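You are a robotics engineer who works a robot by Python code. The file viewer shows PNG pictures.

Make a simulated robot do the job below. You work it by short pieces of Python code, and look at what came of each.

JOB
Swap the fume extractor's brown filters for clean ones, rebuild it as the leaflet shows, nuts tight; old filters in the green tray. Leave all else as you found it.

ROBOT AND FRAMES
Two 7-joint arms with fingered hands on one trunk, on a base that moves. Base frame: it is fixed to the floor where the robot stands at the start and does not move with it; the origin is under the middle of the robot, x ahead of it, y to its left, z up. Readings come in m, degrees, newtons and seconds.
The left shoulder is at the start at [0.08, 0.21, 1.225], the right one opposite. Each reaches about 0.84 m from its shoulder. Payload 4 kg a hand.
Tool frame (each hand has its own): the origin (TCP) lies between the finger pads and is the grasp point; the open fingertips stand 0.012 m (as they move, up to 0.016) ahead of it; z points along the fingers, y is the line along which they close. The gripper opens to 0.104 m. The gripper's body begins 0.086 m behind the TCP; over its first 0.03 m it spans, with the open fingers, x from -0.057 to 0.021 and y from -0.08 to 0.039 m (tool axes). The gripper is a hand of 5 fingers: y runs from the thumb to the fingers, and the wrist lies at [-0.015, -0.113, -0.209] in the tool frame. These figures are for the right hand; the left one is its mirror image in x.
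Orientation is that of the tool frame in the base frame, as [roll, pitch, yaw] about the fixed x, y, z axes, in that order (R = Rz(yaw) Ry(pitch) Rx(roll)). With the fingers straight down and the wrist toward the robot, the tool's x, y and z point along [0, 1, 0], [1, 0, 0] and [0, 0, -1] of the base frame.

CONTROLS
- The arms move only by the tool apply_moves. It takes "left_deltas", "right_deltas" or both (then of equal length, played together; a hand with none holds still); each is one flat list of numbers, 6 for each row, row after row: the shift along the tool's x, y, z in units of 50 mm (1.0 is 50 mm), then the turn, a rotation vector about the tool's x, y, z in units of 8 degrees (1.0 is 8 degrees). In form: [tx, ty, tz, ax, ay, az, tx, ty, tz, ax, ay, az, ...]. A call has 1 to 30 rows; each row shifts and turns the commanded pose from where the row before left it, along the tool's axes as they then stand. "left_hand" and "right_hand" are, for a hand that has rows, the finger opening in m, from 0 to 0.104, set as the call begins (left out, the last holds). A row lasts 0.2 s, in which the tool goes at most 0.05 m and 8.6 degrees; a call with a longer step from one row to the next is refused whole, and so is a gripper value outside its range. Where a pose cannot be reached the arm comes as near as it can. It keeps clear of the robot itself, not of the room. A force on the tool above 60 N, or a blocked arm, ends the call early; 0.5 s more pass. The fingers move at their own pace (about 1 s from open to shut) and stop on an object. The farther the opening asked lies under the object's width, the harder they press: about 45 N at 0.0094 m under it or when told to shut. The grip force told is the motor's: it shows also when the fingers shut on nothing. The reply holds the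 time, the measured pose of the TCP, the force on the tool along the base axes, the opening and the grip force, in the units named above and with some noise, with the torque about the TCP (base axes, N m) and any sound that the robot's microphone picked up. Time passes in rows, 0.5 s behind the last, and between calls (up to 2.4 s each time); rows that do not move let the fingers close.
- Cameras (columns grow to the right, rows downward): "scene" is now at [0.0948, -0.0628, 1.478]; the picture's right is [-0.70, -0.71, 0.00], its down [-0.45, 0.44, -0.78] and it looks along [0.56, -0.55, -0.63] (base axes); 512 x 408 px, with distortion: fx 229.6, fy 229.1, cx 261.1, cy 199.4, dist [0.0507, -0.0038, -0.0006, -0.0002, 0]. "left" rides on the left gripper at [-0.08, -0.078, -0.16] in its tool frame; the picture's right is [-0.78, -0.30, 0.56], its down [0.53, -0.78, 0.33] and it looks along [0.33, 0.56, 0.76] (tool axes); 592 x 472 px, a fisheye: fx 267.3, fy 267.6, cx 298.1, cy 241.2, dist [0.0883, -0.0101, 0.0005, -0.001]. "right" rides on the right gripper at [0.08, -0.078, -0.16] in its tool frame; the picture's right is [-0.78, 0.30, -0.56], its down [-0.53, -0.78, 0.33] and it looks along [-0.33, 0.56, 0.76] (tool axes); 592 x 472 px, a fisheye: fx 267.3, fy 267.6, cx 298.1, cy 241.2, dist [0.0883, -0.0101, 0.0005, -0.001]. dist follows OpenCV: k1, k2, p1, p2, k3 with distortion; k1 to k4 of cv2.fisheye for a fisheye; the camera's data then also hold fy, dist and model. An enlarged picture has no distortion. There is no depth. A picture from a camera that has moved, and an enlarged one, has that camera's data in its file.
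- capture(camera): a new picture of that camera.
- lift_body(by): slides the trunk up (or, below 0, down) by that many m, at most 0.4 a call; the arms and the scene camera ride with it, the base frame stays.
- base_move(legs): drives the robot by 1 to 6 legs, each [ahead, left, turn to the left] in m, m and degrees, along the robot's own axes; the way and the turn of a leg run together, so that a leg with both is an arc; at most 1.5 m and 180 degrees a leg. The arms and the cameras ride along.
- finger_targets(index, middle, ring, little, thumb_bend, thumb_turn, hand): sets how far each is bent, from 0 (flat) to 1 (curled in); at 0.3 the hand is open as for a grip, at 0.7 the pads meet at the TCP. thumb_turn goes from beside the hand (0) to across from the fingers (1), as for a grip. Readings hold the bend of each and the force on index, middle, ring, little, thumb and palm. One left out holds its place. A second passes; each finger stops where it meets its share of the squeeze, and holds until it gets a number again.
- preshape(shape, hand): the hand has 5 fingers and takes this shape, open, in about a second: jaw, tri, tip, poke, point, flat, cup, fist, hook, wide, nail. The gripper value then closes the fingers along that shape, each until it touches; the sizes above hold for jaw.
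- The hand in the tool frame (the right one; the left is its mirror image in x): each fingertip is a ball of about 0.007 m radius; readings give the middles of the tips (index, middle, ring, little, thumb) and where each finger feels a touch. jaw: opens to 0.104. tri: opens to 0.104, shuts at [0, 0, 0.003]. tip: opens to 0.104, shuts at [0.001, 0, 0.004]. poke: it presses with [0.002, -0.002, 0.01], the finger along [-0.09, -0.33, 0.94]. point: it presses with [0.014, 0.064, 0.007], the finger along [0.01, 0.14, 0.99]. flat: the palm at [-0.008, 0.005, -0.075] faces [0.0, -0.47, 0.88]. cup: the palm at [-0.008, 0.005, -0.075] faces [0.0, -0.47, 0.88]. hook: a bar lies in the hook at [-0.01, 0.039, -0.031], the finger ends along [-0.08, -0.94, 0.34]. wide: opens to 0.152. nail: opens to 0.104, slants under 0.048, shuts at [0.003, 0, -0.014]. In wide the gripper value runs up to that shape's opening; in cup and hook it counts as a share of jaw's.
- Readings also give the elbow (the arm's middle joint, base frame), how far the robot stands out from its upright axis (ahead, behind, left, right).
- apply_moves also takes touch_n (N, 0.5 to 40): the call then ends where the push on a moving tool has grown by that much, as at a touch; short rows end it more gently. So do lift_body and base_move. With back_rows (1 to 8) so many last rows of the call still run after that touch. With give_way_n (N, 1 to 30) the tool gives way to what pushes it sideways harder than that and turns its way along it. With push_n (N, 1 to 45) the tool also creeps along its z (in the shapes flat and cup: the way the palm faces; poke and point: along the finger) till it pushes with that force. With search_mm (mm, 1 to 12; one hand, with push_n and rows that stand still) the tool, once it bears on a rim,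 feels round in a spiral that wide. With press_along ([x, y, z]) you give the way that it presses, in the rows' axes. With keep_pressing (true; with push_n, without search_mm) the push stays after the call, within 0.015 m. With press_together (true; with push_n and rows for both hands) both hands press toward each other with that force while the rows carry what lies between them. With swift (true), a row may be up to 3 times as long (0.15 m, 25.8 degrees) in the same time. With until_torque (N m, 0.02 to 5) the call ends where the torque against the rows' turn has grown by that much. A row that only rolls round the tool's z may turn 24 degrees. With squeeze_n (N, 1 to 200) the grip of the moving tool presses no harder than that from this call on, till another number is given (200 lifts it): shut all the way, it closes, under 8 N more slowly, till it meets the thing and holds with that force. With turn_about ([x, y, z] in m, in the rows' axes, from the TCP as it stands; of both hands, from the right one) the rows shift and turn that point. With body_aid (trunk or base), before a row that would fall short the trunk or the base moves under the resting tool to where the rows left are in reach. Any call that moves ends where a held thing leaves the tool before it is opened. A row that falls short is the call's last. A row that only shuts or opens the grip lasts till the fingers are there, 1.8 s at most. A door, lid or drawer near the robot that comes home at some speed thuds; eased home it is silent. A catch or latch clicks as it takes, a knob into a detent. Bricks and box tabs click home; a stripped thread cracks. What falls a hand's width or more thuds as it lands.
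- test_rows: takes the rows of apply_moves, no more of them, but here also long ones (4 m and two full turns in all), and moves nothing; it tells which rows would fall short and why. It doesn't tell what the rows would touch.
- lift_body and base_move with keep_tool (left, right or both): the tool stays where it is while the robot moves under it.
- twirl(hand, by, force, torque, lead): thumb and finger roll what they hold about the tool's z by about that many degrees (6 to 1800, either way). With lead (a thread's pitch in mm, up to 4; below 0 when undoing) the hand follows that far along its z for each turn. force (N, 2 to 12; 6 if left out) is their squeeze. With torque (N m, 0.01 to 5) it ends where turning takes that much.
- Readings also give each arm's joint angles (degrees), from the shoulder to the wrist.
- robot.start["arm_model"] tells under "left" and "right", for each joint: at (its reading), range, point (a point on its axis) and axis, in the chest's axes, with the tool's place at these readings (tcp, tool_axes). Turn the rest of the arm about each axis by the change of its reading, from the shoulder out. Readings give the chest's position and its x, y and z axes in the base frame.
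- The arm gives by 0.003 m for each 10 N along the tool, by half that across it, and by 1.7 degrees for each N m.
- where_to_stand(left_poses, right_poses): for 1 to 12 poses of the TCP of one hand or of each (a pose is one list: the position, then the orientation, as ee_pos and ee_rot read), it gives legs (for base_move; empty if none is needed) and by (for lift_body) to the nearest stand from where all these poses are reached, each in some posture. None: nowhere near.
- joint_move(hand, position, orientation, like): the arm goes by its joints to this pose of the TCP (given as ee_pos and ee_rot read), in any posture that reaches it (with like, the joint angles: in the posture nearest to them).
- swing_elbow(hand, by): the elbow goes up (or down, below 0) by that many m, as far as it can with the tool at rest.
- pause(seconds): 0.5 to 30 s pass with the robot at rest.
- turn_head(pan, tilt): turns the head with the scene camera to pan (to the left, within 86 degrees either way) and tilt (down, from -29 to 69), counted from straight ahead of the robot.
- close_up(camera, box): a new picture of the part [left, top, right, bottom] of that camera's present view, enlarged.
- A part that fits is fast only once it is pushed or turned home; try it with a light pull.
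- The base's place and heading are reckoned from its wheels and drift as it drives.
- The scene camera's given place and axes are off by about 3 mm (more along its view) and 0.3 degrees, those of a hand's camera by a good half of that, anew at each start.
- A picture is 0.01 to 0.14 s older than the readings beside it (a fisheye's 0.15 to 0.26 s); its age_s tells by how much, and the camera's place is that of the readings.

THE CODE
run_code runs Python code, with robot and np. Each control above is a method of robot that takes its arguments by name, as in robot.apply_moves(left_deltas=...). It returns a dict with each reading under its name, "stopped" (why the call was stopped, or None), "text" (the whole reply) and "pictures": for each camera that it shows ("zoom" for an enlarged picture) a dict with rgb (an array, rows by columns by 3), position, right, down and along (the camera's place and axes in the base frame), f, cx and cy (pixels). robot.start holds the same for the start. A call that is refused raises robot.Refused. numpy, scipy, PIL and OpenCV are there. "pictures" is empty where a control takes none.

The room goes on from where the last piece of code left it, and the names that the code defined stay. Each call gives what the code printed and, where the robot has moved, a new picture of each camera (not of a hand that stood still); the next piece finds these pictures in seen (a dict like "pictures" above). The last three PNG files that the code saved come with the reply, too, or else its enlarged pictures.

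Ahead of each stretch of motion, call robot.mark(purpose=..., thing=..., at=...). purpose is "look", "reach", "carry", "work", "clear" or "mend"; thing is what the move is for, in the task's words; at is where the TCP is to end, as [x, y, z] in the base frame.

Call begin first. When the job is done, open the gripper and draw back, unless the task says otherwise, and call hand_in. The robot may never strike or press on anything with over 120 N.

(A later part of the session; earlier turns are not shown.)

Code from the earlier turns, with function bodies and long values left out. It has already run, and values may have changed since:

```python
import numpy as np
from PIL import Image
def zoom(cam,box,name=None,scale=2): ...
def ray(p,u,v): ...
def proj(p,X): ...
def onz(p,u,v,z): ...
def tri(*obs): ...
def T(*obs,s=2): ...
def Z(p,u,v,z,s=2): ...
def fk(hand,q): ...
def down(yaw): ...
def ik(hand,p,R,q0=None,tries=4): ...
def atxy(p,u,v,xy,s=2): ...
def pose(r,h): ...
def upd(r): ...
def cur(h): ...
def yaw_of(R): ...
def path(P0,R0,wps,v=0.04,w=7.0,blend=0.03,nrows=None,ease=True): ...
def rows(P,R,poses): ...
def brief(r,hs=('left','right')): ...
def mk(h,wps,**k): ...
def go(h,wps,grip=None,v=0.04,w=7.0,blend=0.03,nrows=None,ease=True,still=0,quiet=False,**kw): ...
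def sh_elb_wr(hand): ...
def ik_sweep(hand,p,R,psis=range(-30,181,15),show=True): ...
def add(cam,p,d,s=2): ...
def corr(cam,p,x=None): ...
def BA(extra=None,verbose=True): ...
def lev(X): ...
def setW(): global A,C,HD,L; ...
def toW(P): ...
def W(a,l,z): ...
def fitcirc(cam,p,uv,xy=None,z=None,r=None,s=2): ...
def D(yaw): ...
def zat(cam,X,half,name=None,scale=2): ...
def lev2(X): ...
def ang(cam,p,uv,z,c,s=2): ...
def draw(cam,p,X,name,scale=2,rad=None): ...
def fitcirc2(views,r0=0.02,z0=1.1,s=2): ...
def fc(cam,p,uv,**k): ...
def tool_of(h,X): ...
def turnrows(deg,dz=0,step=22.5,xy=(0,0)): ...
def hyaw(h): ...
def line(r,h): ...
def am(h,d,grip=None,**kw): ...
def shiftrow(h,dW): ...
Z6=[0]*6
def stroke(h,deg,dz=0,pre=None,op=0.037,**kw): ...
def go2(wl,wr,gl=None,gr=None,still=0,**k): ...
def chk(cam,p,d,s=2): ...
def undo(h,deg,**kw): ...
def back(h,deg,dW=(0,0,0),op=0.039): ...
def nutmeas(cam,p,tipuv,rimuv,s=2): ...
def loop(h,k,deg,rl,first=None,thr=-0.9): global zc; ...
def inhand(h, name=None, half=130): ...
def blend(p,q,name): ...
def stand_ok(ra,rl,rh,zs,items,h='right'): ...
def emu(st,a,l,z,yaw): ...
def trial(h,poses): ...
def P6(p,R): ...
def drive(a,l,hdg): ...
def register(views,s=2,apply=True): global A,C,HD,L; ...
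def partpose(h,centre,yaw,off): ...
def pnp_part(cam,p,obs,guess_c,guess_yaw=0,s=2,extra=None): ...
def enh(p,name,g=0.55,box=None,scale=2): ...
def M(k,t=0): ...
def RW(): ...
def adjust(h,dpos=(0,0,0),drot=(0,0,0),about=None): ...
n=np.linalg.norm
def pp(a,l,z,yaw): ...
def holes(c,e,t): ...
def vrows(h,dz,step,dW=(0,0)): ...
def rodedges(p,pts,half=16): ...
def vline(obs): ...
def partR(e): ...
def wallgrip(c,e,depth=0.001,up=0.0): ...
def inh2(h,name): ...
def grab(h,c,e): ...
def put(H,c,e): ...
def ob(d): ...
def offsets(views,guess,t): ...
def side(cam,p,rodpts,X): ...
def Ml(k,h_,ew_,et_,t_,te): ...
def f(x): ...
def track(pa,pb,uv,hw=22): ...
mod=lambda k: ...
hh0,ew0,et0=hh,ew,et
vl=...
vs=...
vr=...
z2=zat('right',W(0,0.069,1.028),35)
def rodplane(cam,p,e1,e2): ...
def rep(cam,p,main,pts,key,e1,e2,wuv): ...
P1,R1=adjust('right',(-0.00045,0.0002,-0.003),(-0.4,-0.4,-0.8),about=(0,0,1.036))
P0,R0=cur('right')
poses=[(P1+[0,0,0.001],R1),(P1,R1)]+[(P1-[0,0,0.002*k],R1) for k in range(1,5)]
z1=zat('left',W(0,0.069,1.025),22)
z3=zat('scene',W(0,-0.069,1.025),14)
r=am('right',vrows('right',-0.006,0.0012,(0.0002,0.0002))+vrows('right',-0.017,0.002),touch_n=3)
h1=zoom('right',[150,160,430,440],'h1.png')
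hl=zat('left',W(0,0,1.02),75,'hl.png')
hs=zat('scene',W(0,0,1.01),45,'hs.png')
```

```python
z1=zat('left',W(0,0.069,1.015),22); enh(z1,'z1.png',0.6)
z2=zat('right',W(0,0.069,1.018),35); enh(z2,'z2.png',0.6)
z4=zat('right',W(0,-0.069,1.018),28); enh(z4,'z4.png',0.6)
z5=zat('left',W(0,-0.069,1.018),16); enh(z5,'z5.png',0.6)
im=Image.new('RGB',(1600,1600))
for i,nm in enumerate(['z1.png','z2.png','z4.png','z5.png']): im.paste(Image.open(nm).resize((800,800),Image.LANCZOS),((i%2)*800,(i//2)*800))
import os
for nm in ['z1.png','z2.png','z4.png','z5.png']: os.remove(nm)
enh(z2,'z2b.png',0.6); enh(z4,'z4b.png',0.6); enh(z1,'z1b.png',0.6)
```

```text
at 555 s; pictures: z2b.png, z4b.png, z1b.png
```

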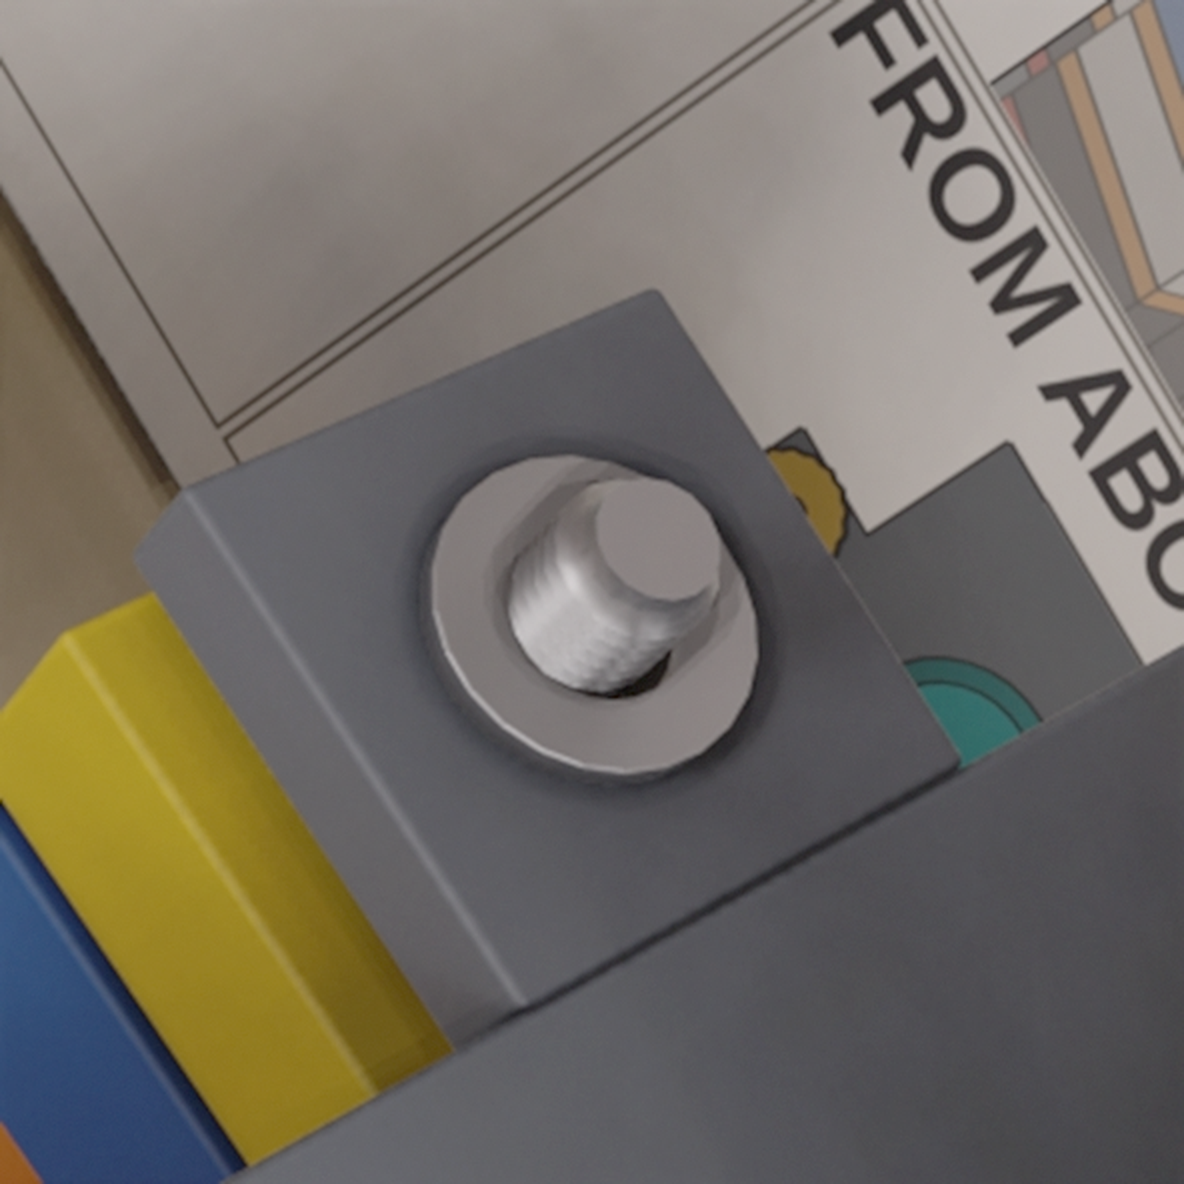

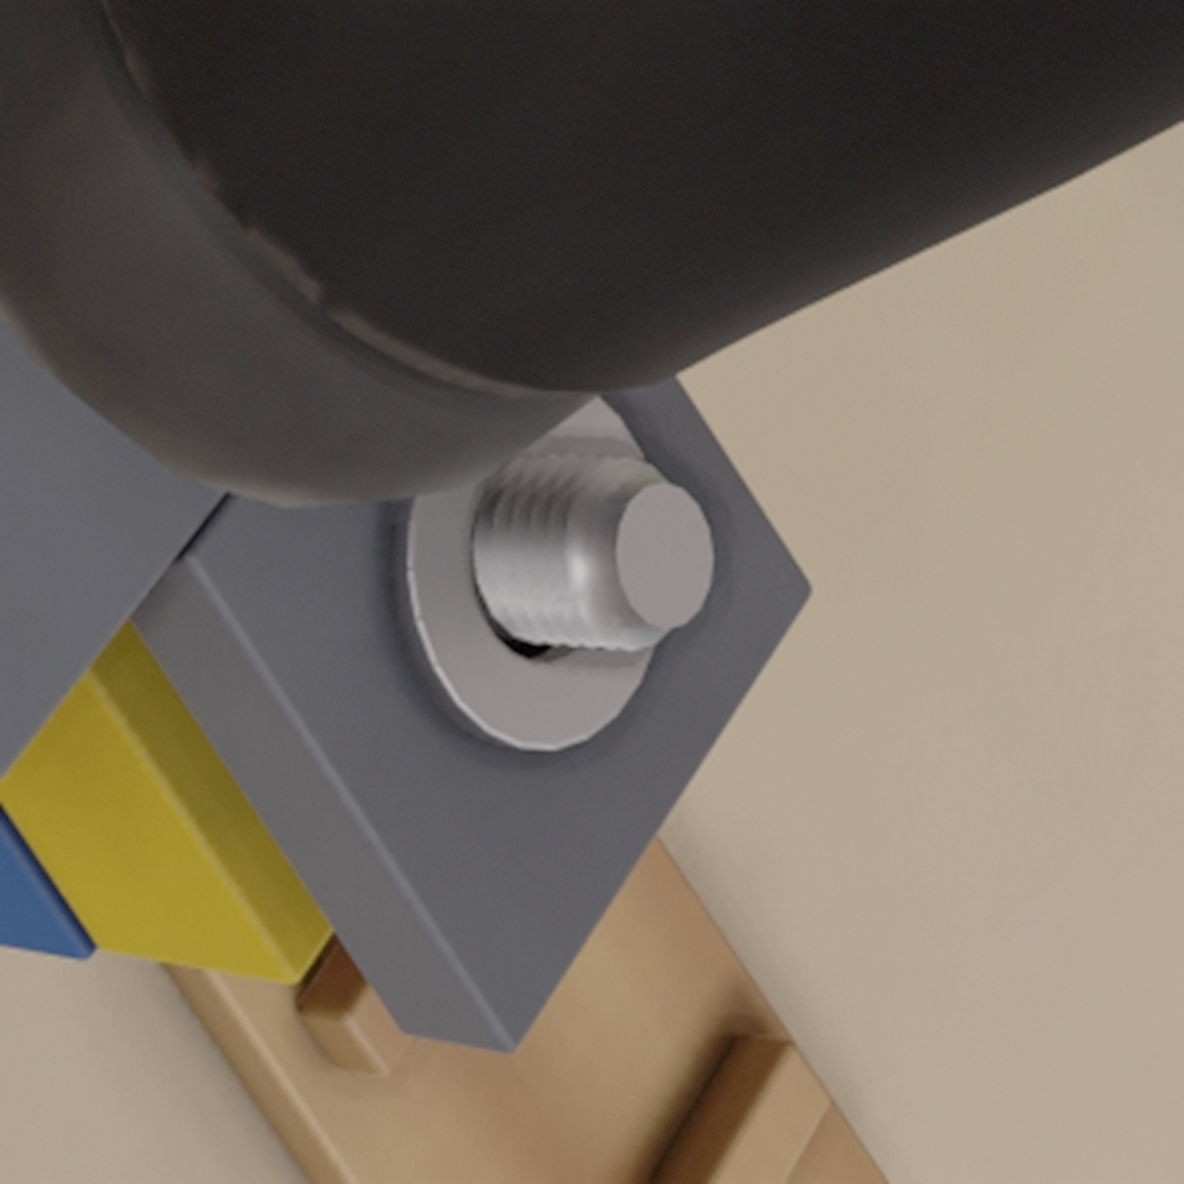

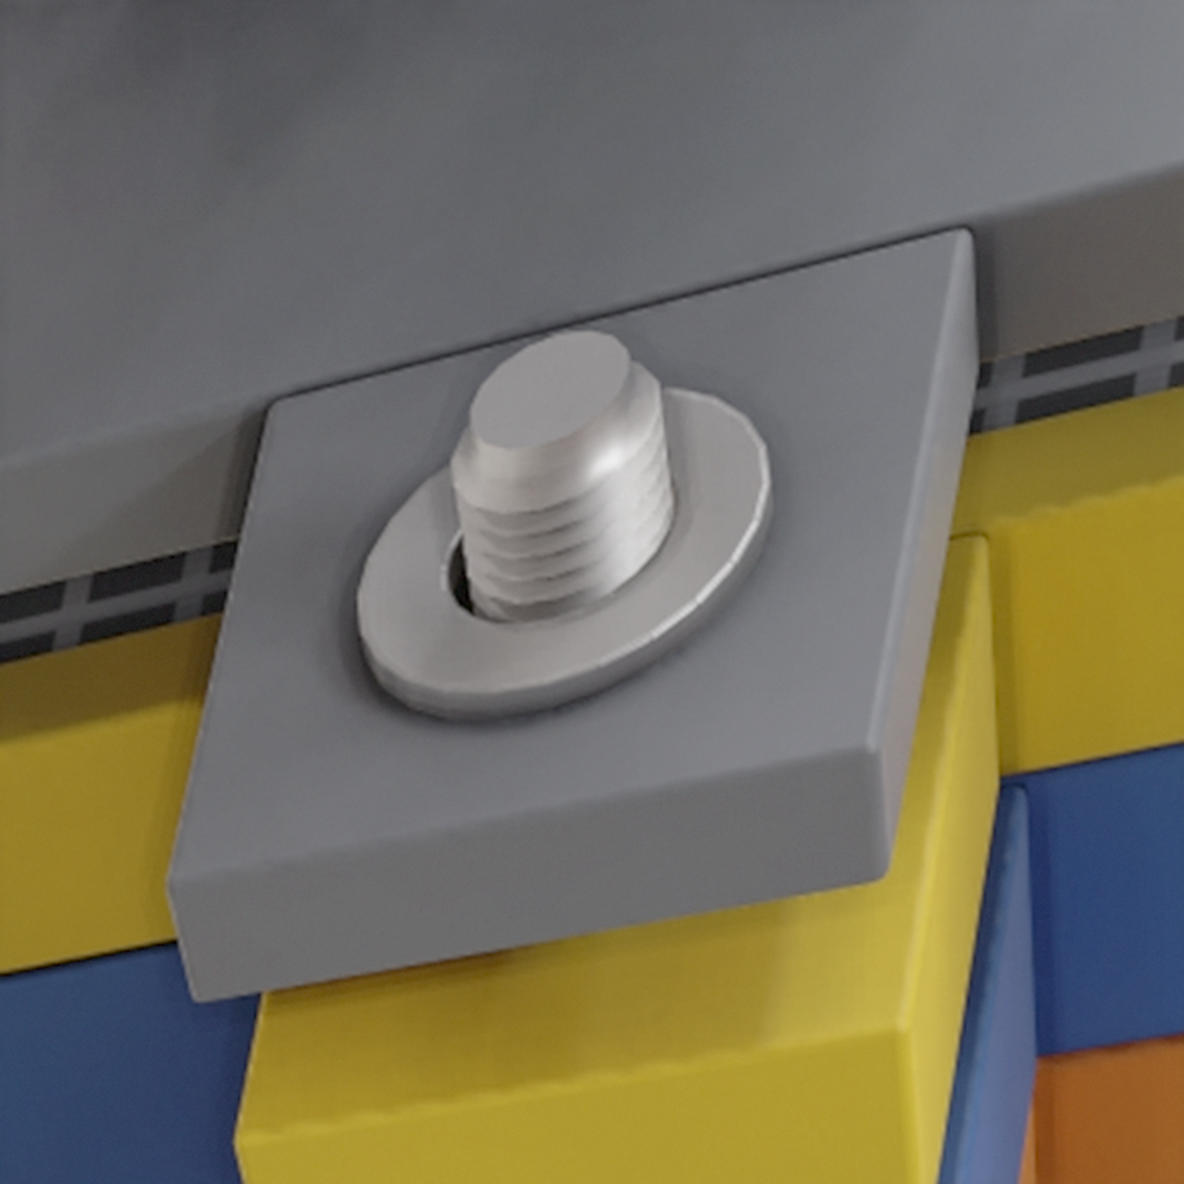

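```python
c,e,res=pnp_part('right',z2,ob(dict(eLF=(189,491),eLB=(656,289),iLF=(524,1004),iLB=(961,764),eLF_=(135,559))),[0,0,1.017],0,extra=[('right',z4,ob(dict(iRF=(190,556),eRF=(514,1051),eRB=(812,589),eRF_=(405,1032)))),('right',h1,ob(dict(FL=(226,432),FR=(540,906),BL=(598,220))))])
print(np.round(c*1000,2),e,res)
for p,k,e1,e2 in ((z2,'hL',[(545,530),(575,497)],[(665,660),(700,620)]),(z4,'hR',[(530,457),(620,457)],[(560,645),(630,649)])):
    o,nn=rodplane('right',p,e1,e2); X=W(*c)+partR(e)@np.array(M(k,0.007)); print(k,np.round([nn[:2]@A,nn[:2]@L],2),round((o-X)@nn*1000,2))
c2,e2,res=pnp_part('left',z1,ob(dict(eLF=(872,748),eLB=(167,884),iLB=(272,404),iLF=(962,231),eLF_=(887,876),eLB_=(194,1002))),[0,0,1.017],0,extra=[('left',hl,ob(dict(FL=(818,838),FR=(874,327),BL=(94,1021),eRF=(590,359),eRB=(425,437))))])
print(np.round(c2*1000,2),e2,res)
for p,k,e1,e2_ in ((z1,'hL',[(456,490),(468,570)],[(662,400),(674,500)]),(hl,'hR',[(464,420),(467,445)],[(514,400),(514,425)])):
    o,nn=rodplane('left',p,e1,e2_); X=W(*c2)+partR(e2)@np.array(M(k,0.007)); print(k,np.round([nn[:2]@A,nn[:2]@L],2),round((o-X)@nn*1000,2))
enh(z5,'z5.png',0.6)
```

```text
[  -0.39   -0.08 1014.85] [-0.0377 -0.0886 -0.2171] [0.02 0.1  0.64 0.48 0.24 0.57 0.02 0.11 0.18 0.84 0.32 0.26]
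hL [ 0.26 -0.97] -0.98
hR [-0.71 -0.71] -1.11
[  -0.95   -0.2  1017.85] [ 0.1215  0.0117 -0.2292] [0.18 0.23 0.27 0.22 0.32 0.16 0.15 0.12 0.22 0.2  0.29]
hL [-0.97 -0.22] 0.73
hR [-0.99 -0.13] -0.78
at 555 s; pictures: z5.png
```

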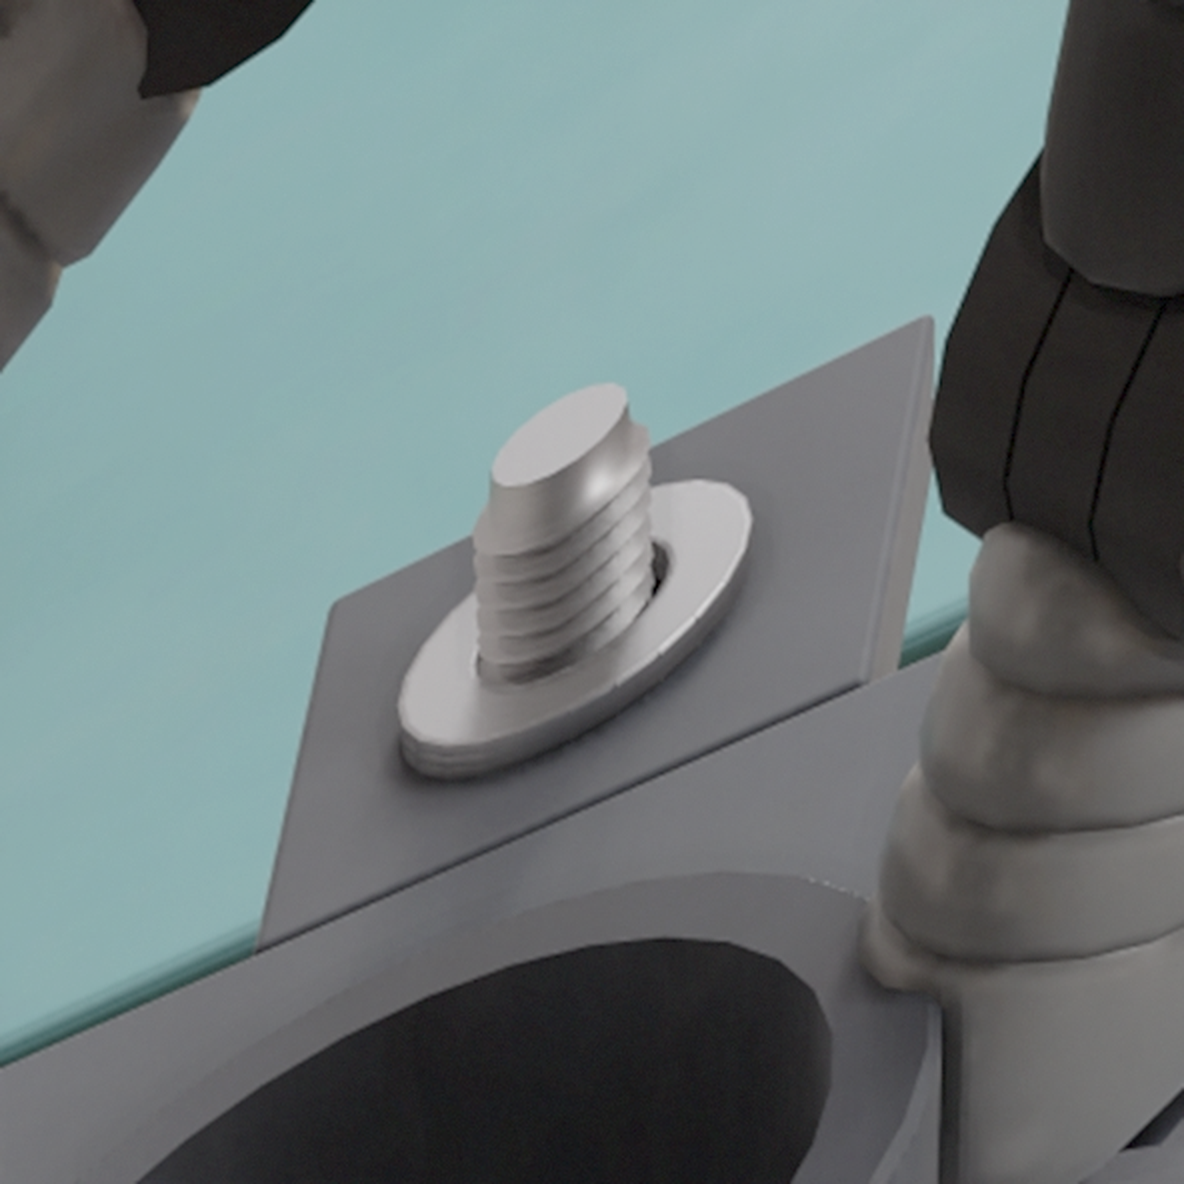

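```python
robot.mark(purpose='work',thing='lid with washers',at=[float(x) for x in W(0.001,0.002,1.021)])
P0,R0=cur('right'); poses=[]
for k in range(1,7):
    poses.append(adjust('right',(-0.0002*k/6,0.0010*k/6,-0.0002*k),(0,0,0.7*k/6),about=(0,0,1.015)))
P1,R1=poses[-1]
for dz in np.cumsum([0.0005,0.0007,0.001,0.001,0.0015,0.0015,0.0015,0.0015,0.0015,0.001,0.001]): poses.append((P1-[0,0,dz],R1))
r=am('right',rows(P0,R0,poses),touch_n=6)
brief(r,('right',))
hl=zat('left',W(0,0,1.02),75,'hl.png')
h1=zoom('right',[150,160,430,440],'h1.png')
```

```text
558.6 W [0.0008 0.0007 1.023 ] yaw 28.0 F [-0.1, -0.4, -0.3] Tz -0.01 w 0.0309 ff [9.3, 11.4, 0.1, 0.0, 20.1, 0.0] ["stopped in row 17 (right hand): the force on the tool changed by as much as was asked; the commanded pose now lies on the row's line, as far along as the tool got"]
t 558.6 stopped: stopped in row 17 (right hand): the force on the tool changed by as much as was asked; the commanded pose now lies on the row's line, as far along as the tool got
  right pos [ 0.5543 -0.5795  1.023 ] ('W', array([0.0008, 0.0007, 1.023 ])) rot [179.6, 1.9, 99.7] F [-0.1, -0.4, -0.3] T [-0.04, 0.02, -0.01] w 0.0309 g 20.0 ff [9.3, 11.4, 0.1, 0.0, 20.1, 0.0] q [29.5, 80.5, -98.8, 115.8, 42.4, -71.1, 67.3]
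  note: right joints allow a turn about the tool's z of: [110.0, -210.0] | stopped in row 17 (right hand): the force on the tool changed by as much as was asked; the commanded pose now lies on the row's line, as far along as the tool got
at 559 s; pictures: scene, right, hl.png, h1.png
```

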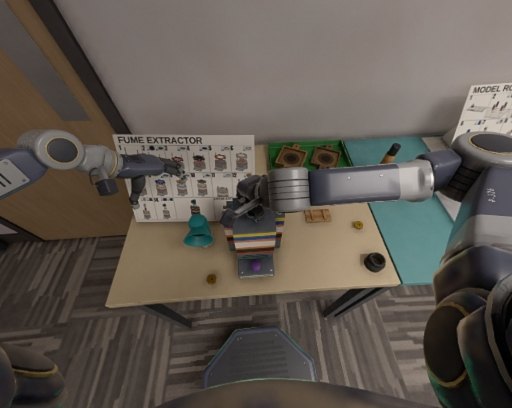

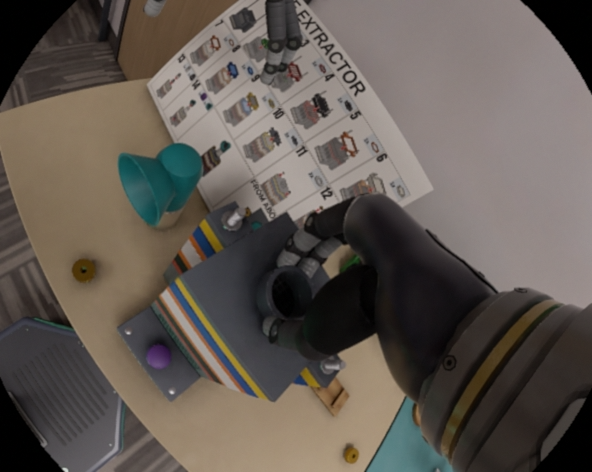

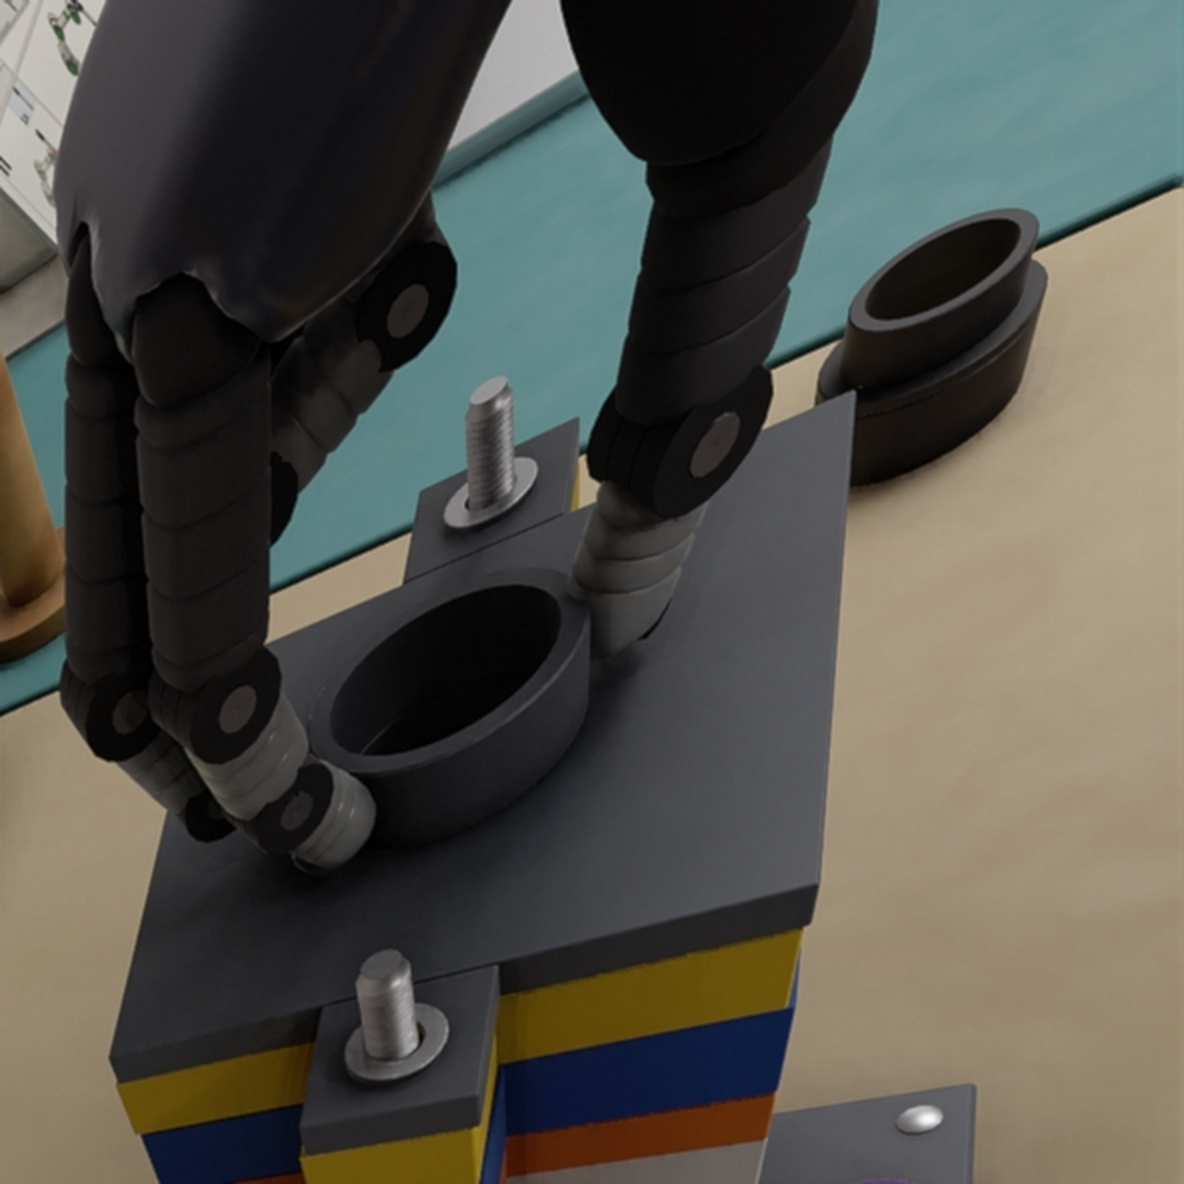

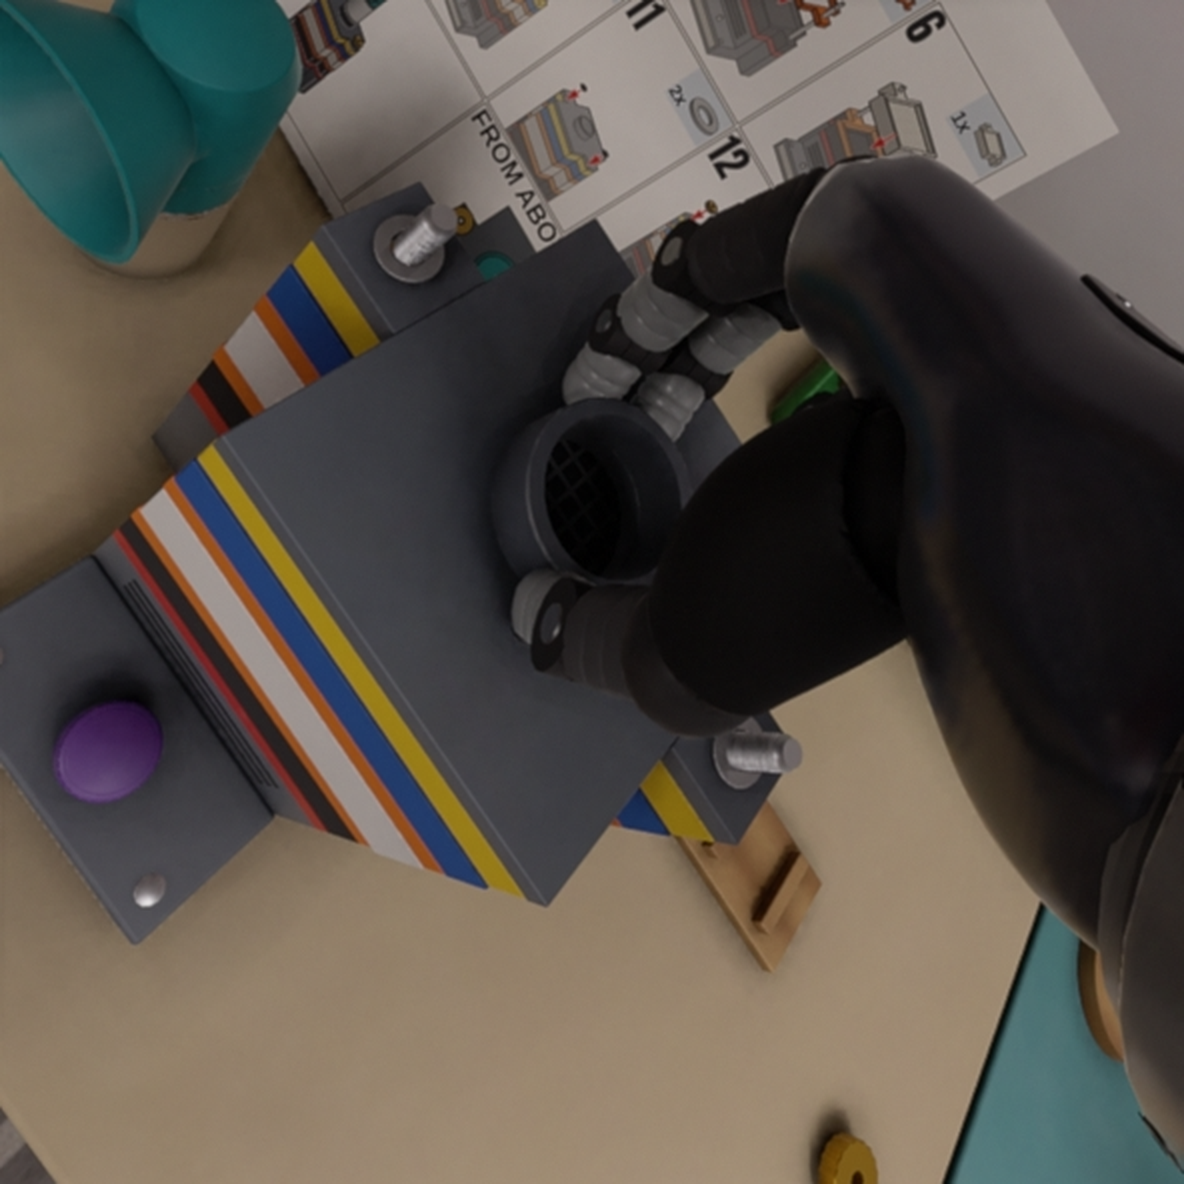

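```python
z1=zat('left',W(0,0.069,1.012),22); enh(z1,'z1.png',0.6)
z5=zat('left',W(0,-0.069,1.012),16); enh(z5,'z5.png',0.6)
z4=zat('right',W(0,-0.069,1.012),28); enh(z4,'z4.png',0.6)
```

```text
at 559 s; pictures: z1.png, z5.png, z4.png
```

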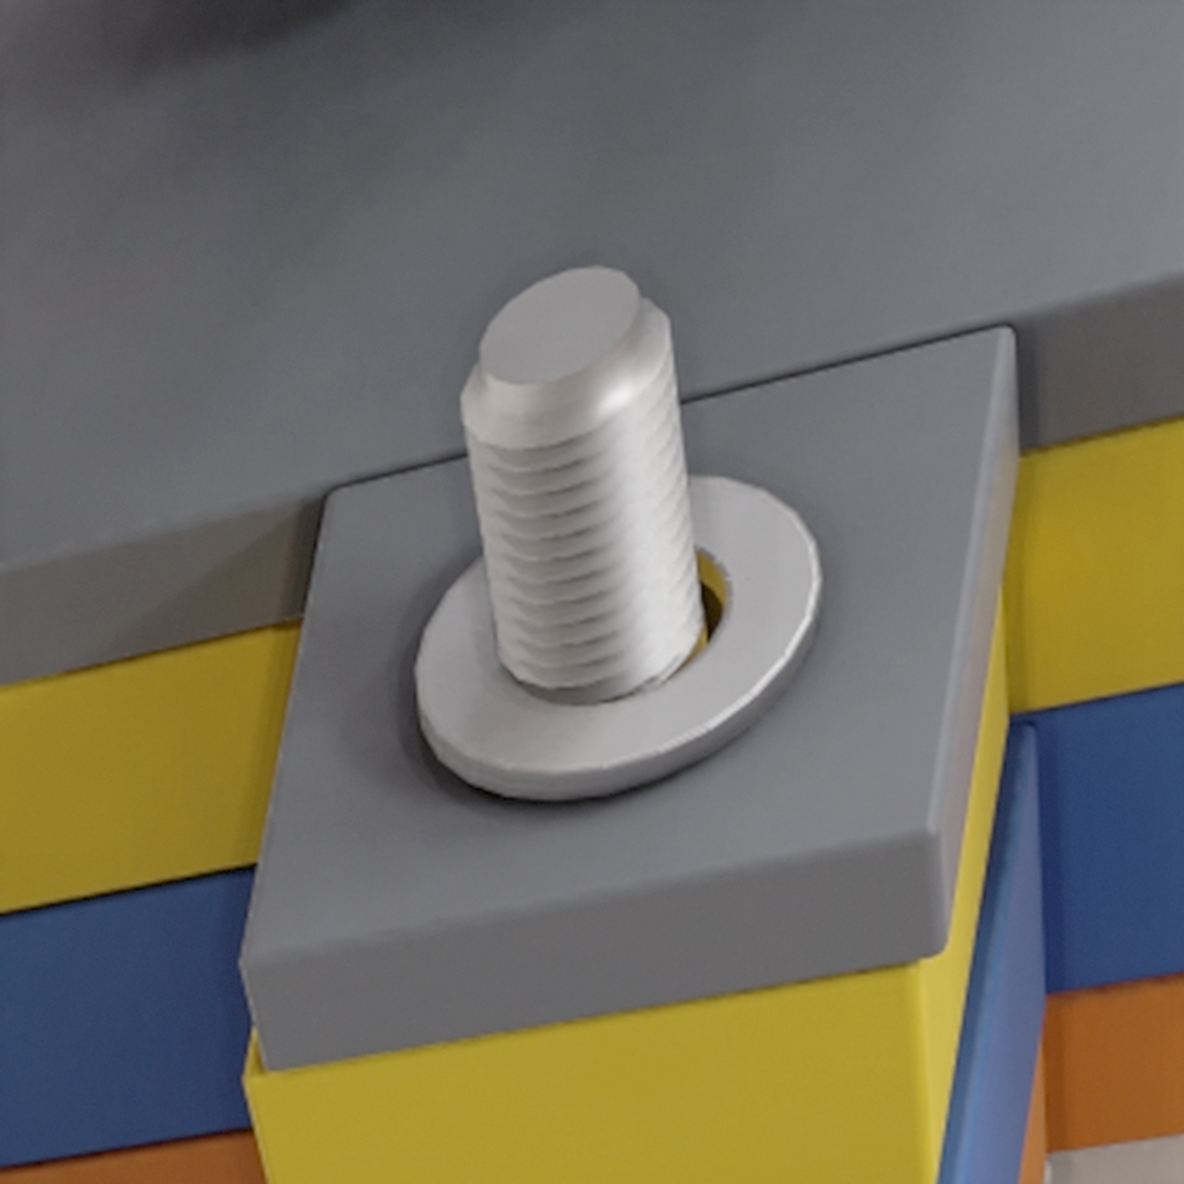

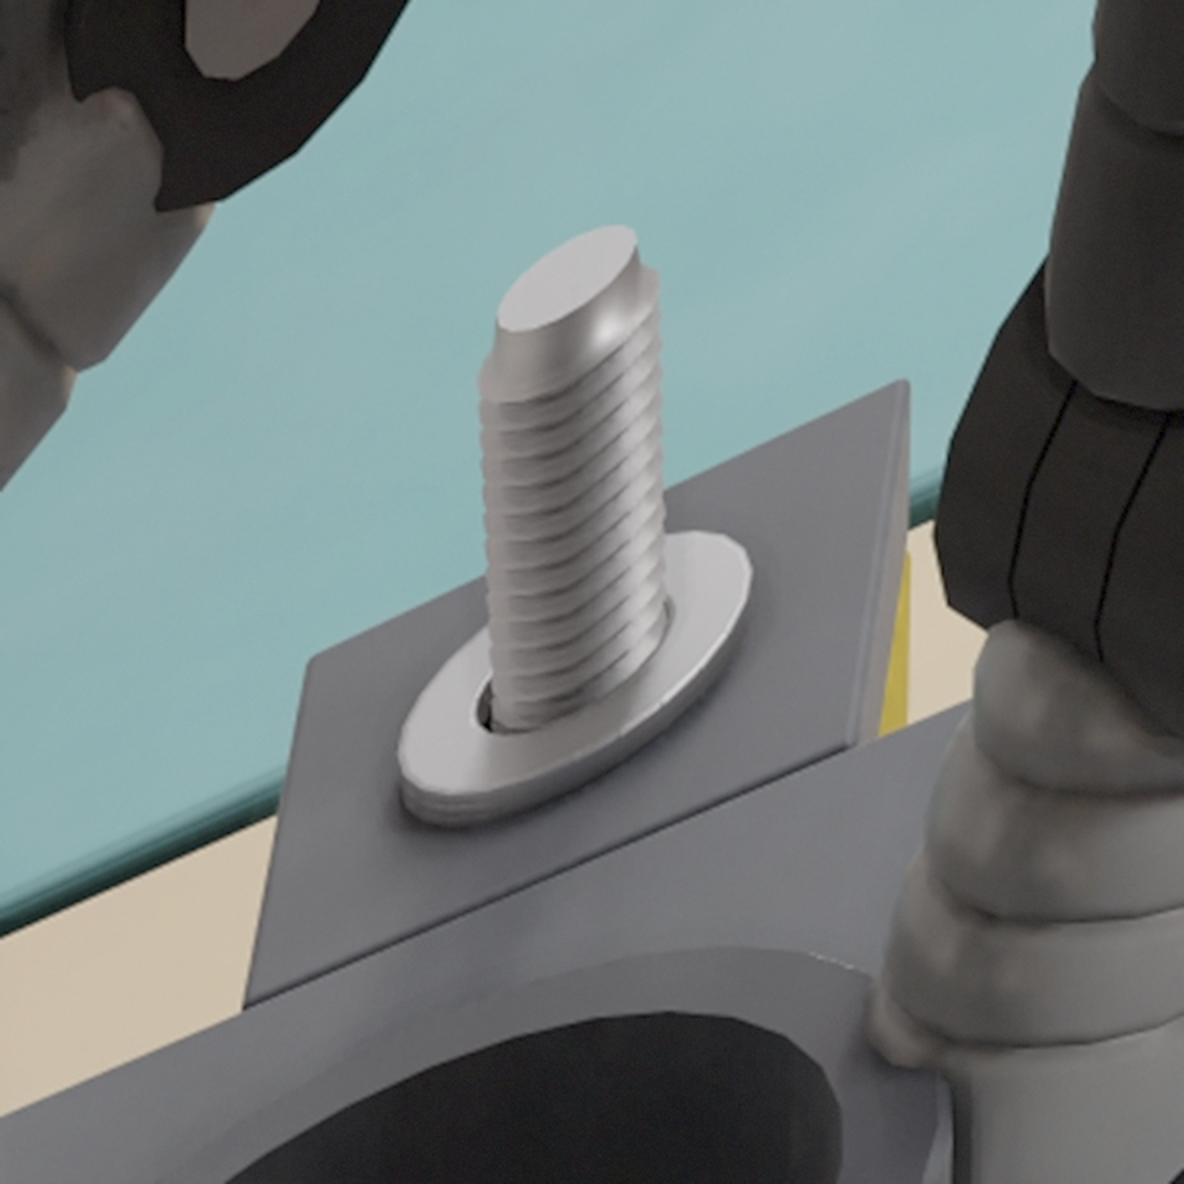

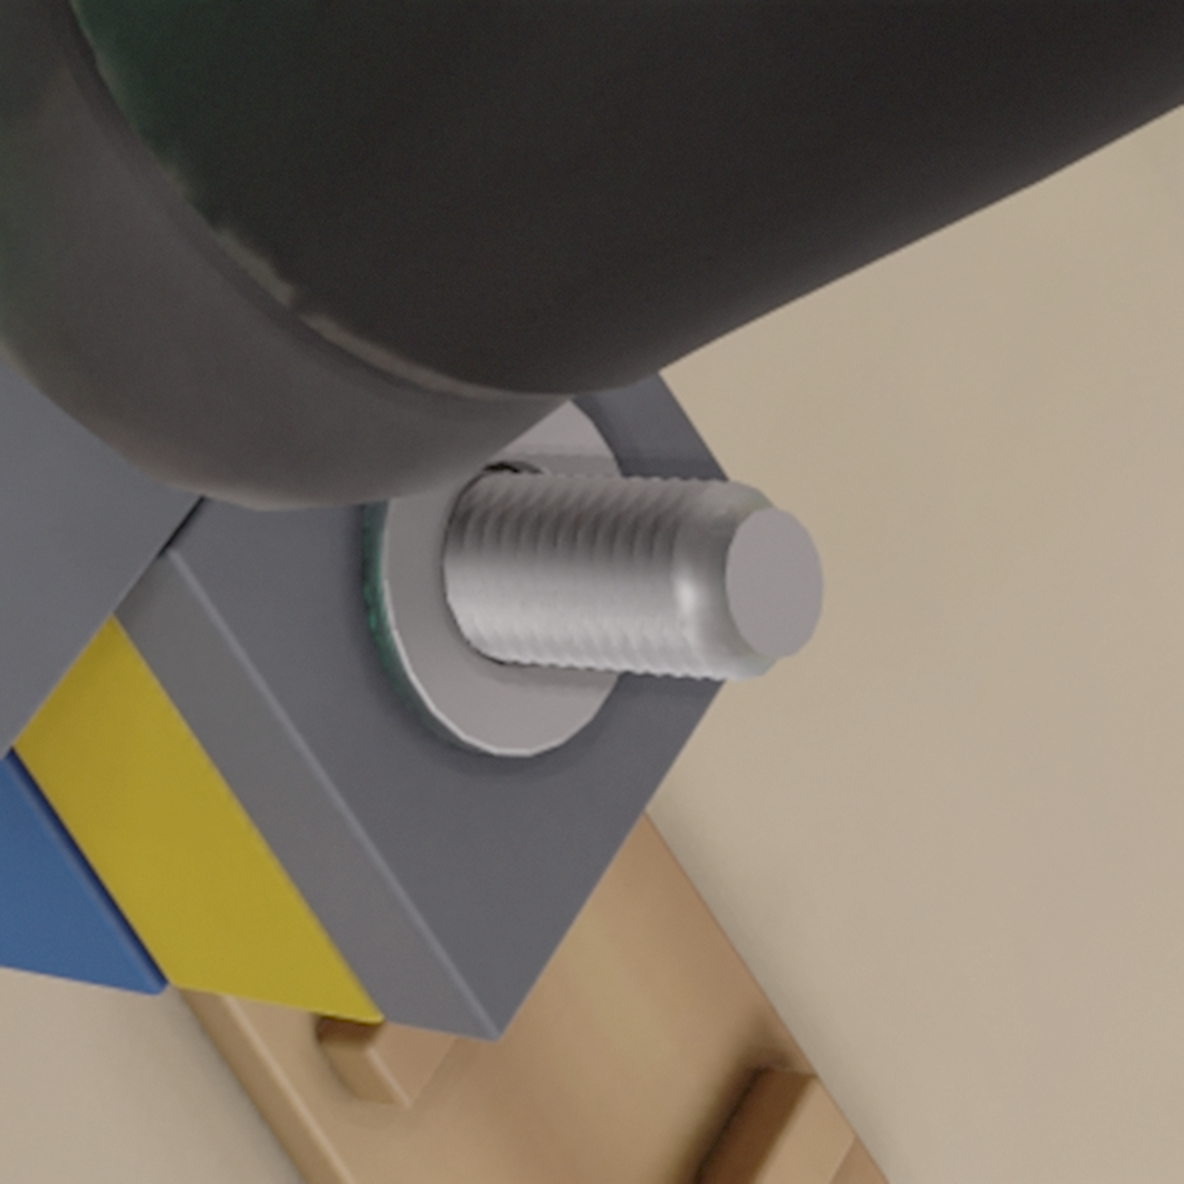

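```python
c2,e2,res=pnp_part('left',z1,ob(dict(eLF=(931,830),eLB=(242,963),iLB=(330,494),iLF=(1003,328),eLF_=(944,951),eLB_=(268,1071))),[0,0,1.008],0,extra=[('left',z5,ob(dict(eRF=(903,380),eRB=(309,660),iRF=(848,745),iRB=(244,1005)))),('left',hl,ob(dict(FL=(818,885),FR=(856,390),BL=(110,1057))))])
print(np.round(c2*1000,2),e2,res)
tl=fitcirc('left',z1,[(481,360),(520,383),(590,371),(636,325),(640,295),(600,267),(540,280),(497,315)],z=1.0265); print(toW(tl[0][:3]),tl[0][3],tl[1])
tr=fitcirc('left',z5,[(497,318),(520,332),(590,305),(634,255),(632,230),(600,228),(545,255),(510,290)],z=1.0265); print(toW(tr[0][:3]),tr[0][3],tr[1])
wl=fitcirc('left',z1,[(416,680),(440,742),(520,771),(660,750),(770,680),(818,580),(790,507),(720,477),(440,610)],r=0.0085); print(toW(wl[0][:3]),wl[0][3],wl[1])
wr=fitcirc('left',z5,[(399,752),(420,790),(480,795),(600,745),(700,665),(750,580),(730,540),(690,532),(430,685)],r=0.0085); print(toW(wr[0][:3]),wr[0][3],wr[1])
nl=zat('scene',W(-0.1037,0.1346,0.81),12,'nl.png')
nr=zat('scene',W(0.051,-0.366,0.81),12,'nr.png')
nl2=zat('right',W(-0.1037,0.1346,0.81),25,'nl2.png')
```

```text
[  -1.05    0.19 1009.33] [ 0.0161 -0.0621  0.8375] [0.23 0.14 0.38 0.26 0.23 0.1  0.16 0.23 0.27 0.27 0.01 0.25 0.32]
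[-0.0013  0.0672  1.0265] 0.003074141612386662 0.00019054937470375536
[-0.0002 -0.0716  1.0265] 0.003068947079394134 0.00017412659573397054
[0.0002 0.0587 1.0007] 0.008499691929299604 0.0003057322790341807
[ 0.0028 -0.0915  0.9976] 0.008499929653122292 0.00014347114736964692
at 559 s; pictures: nl.png, nr.png, nl2.png
```

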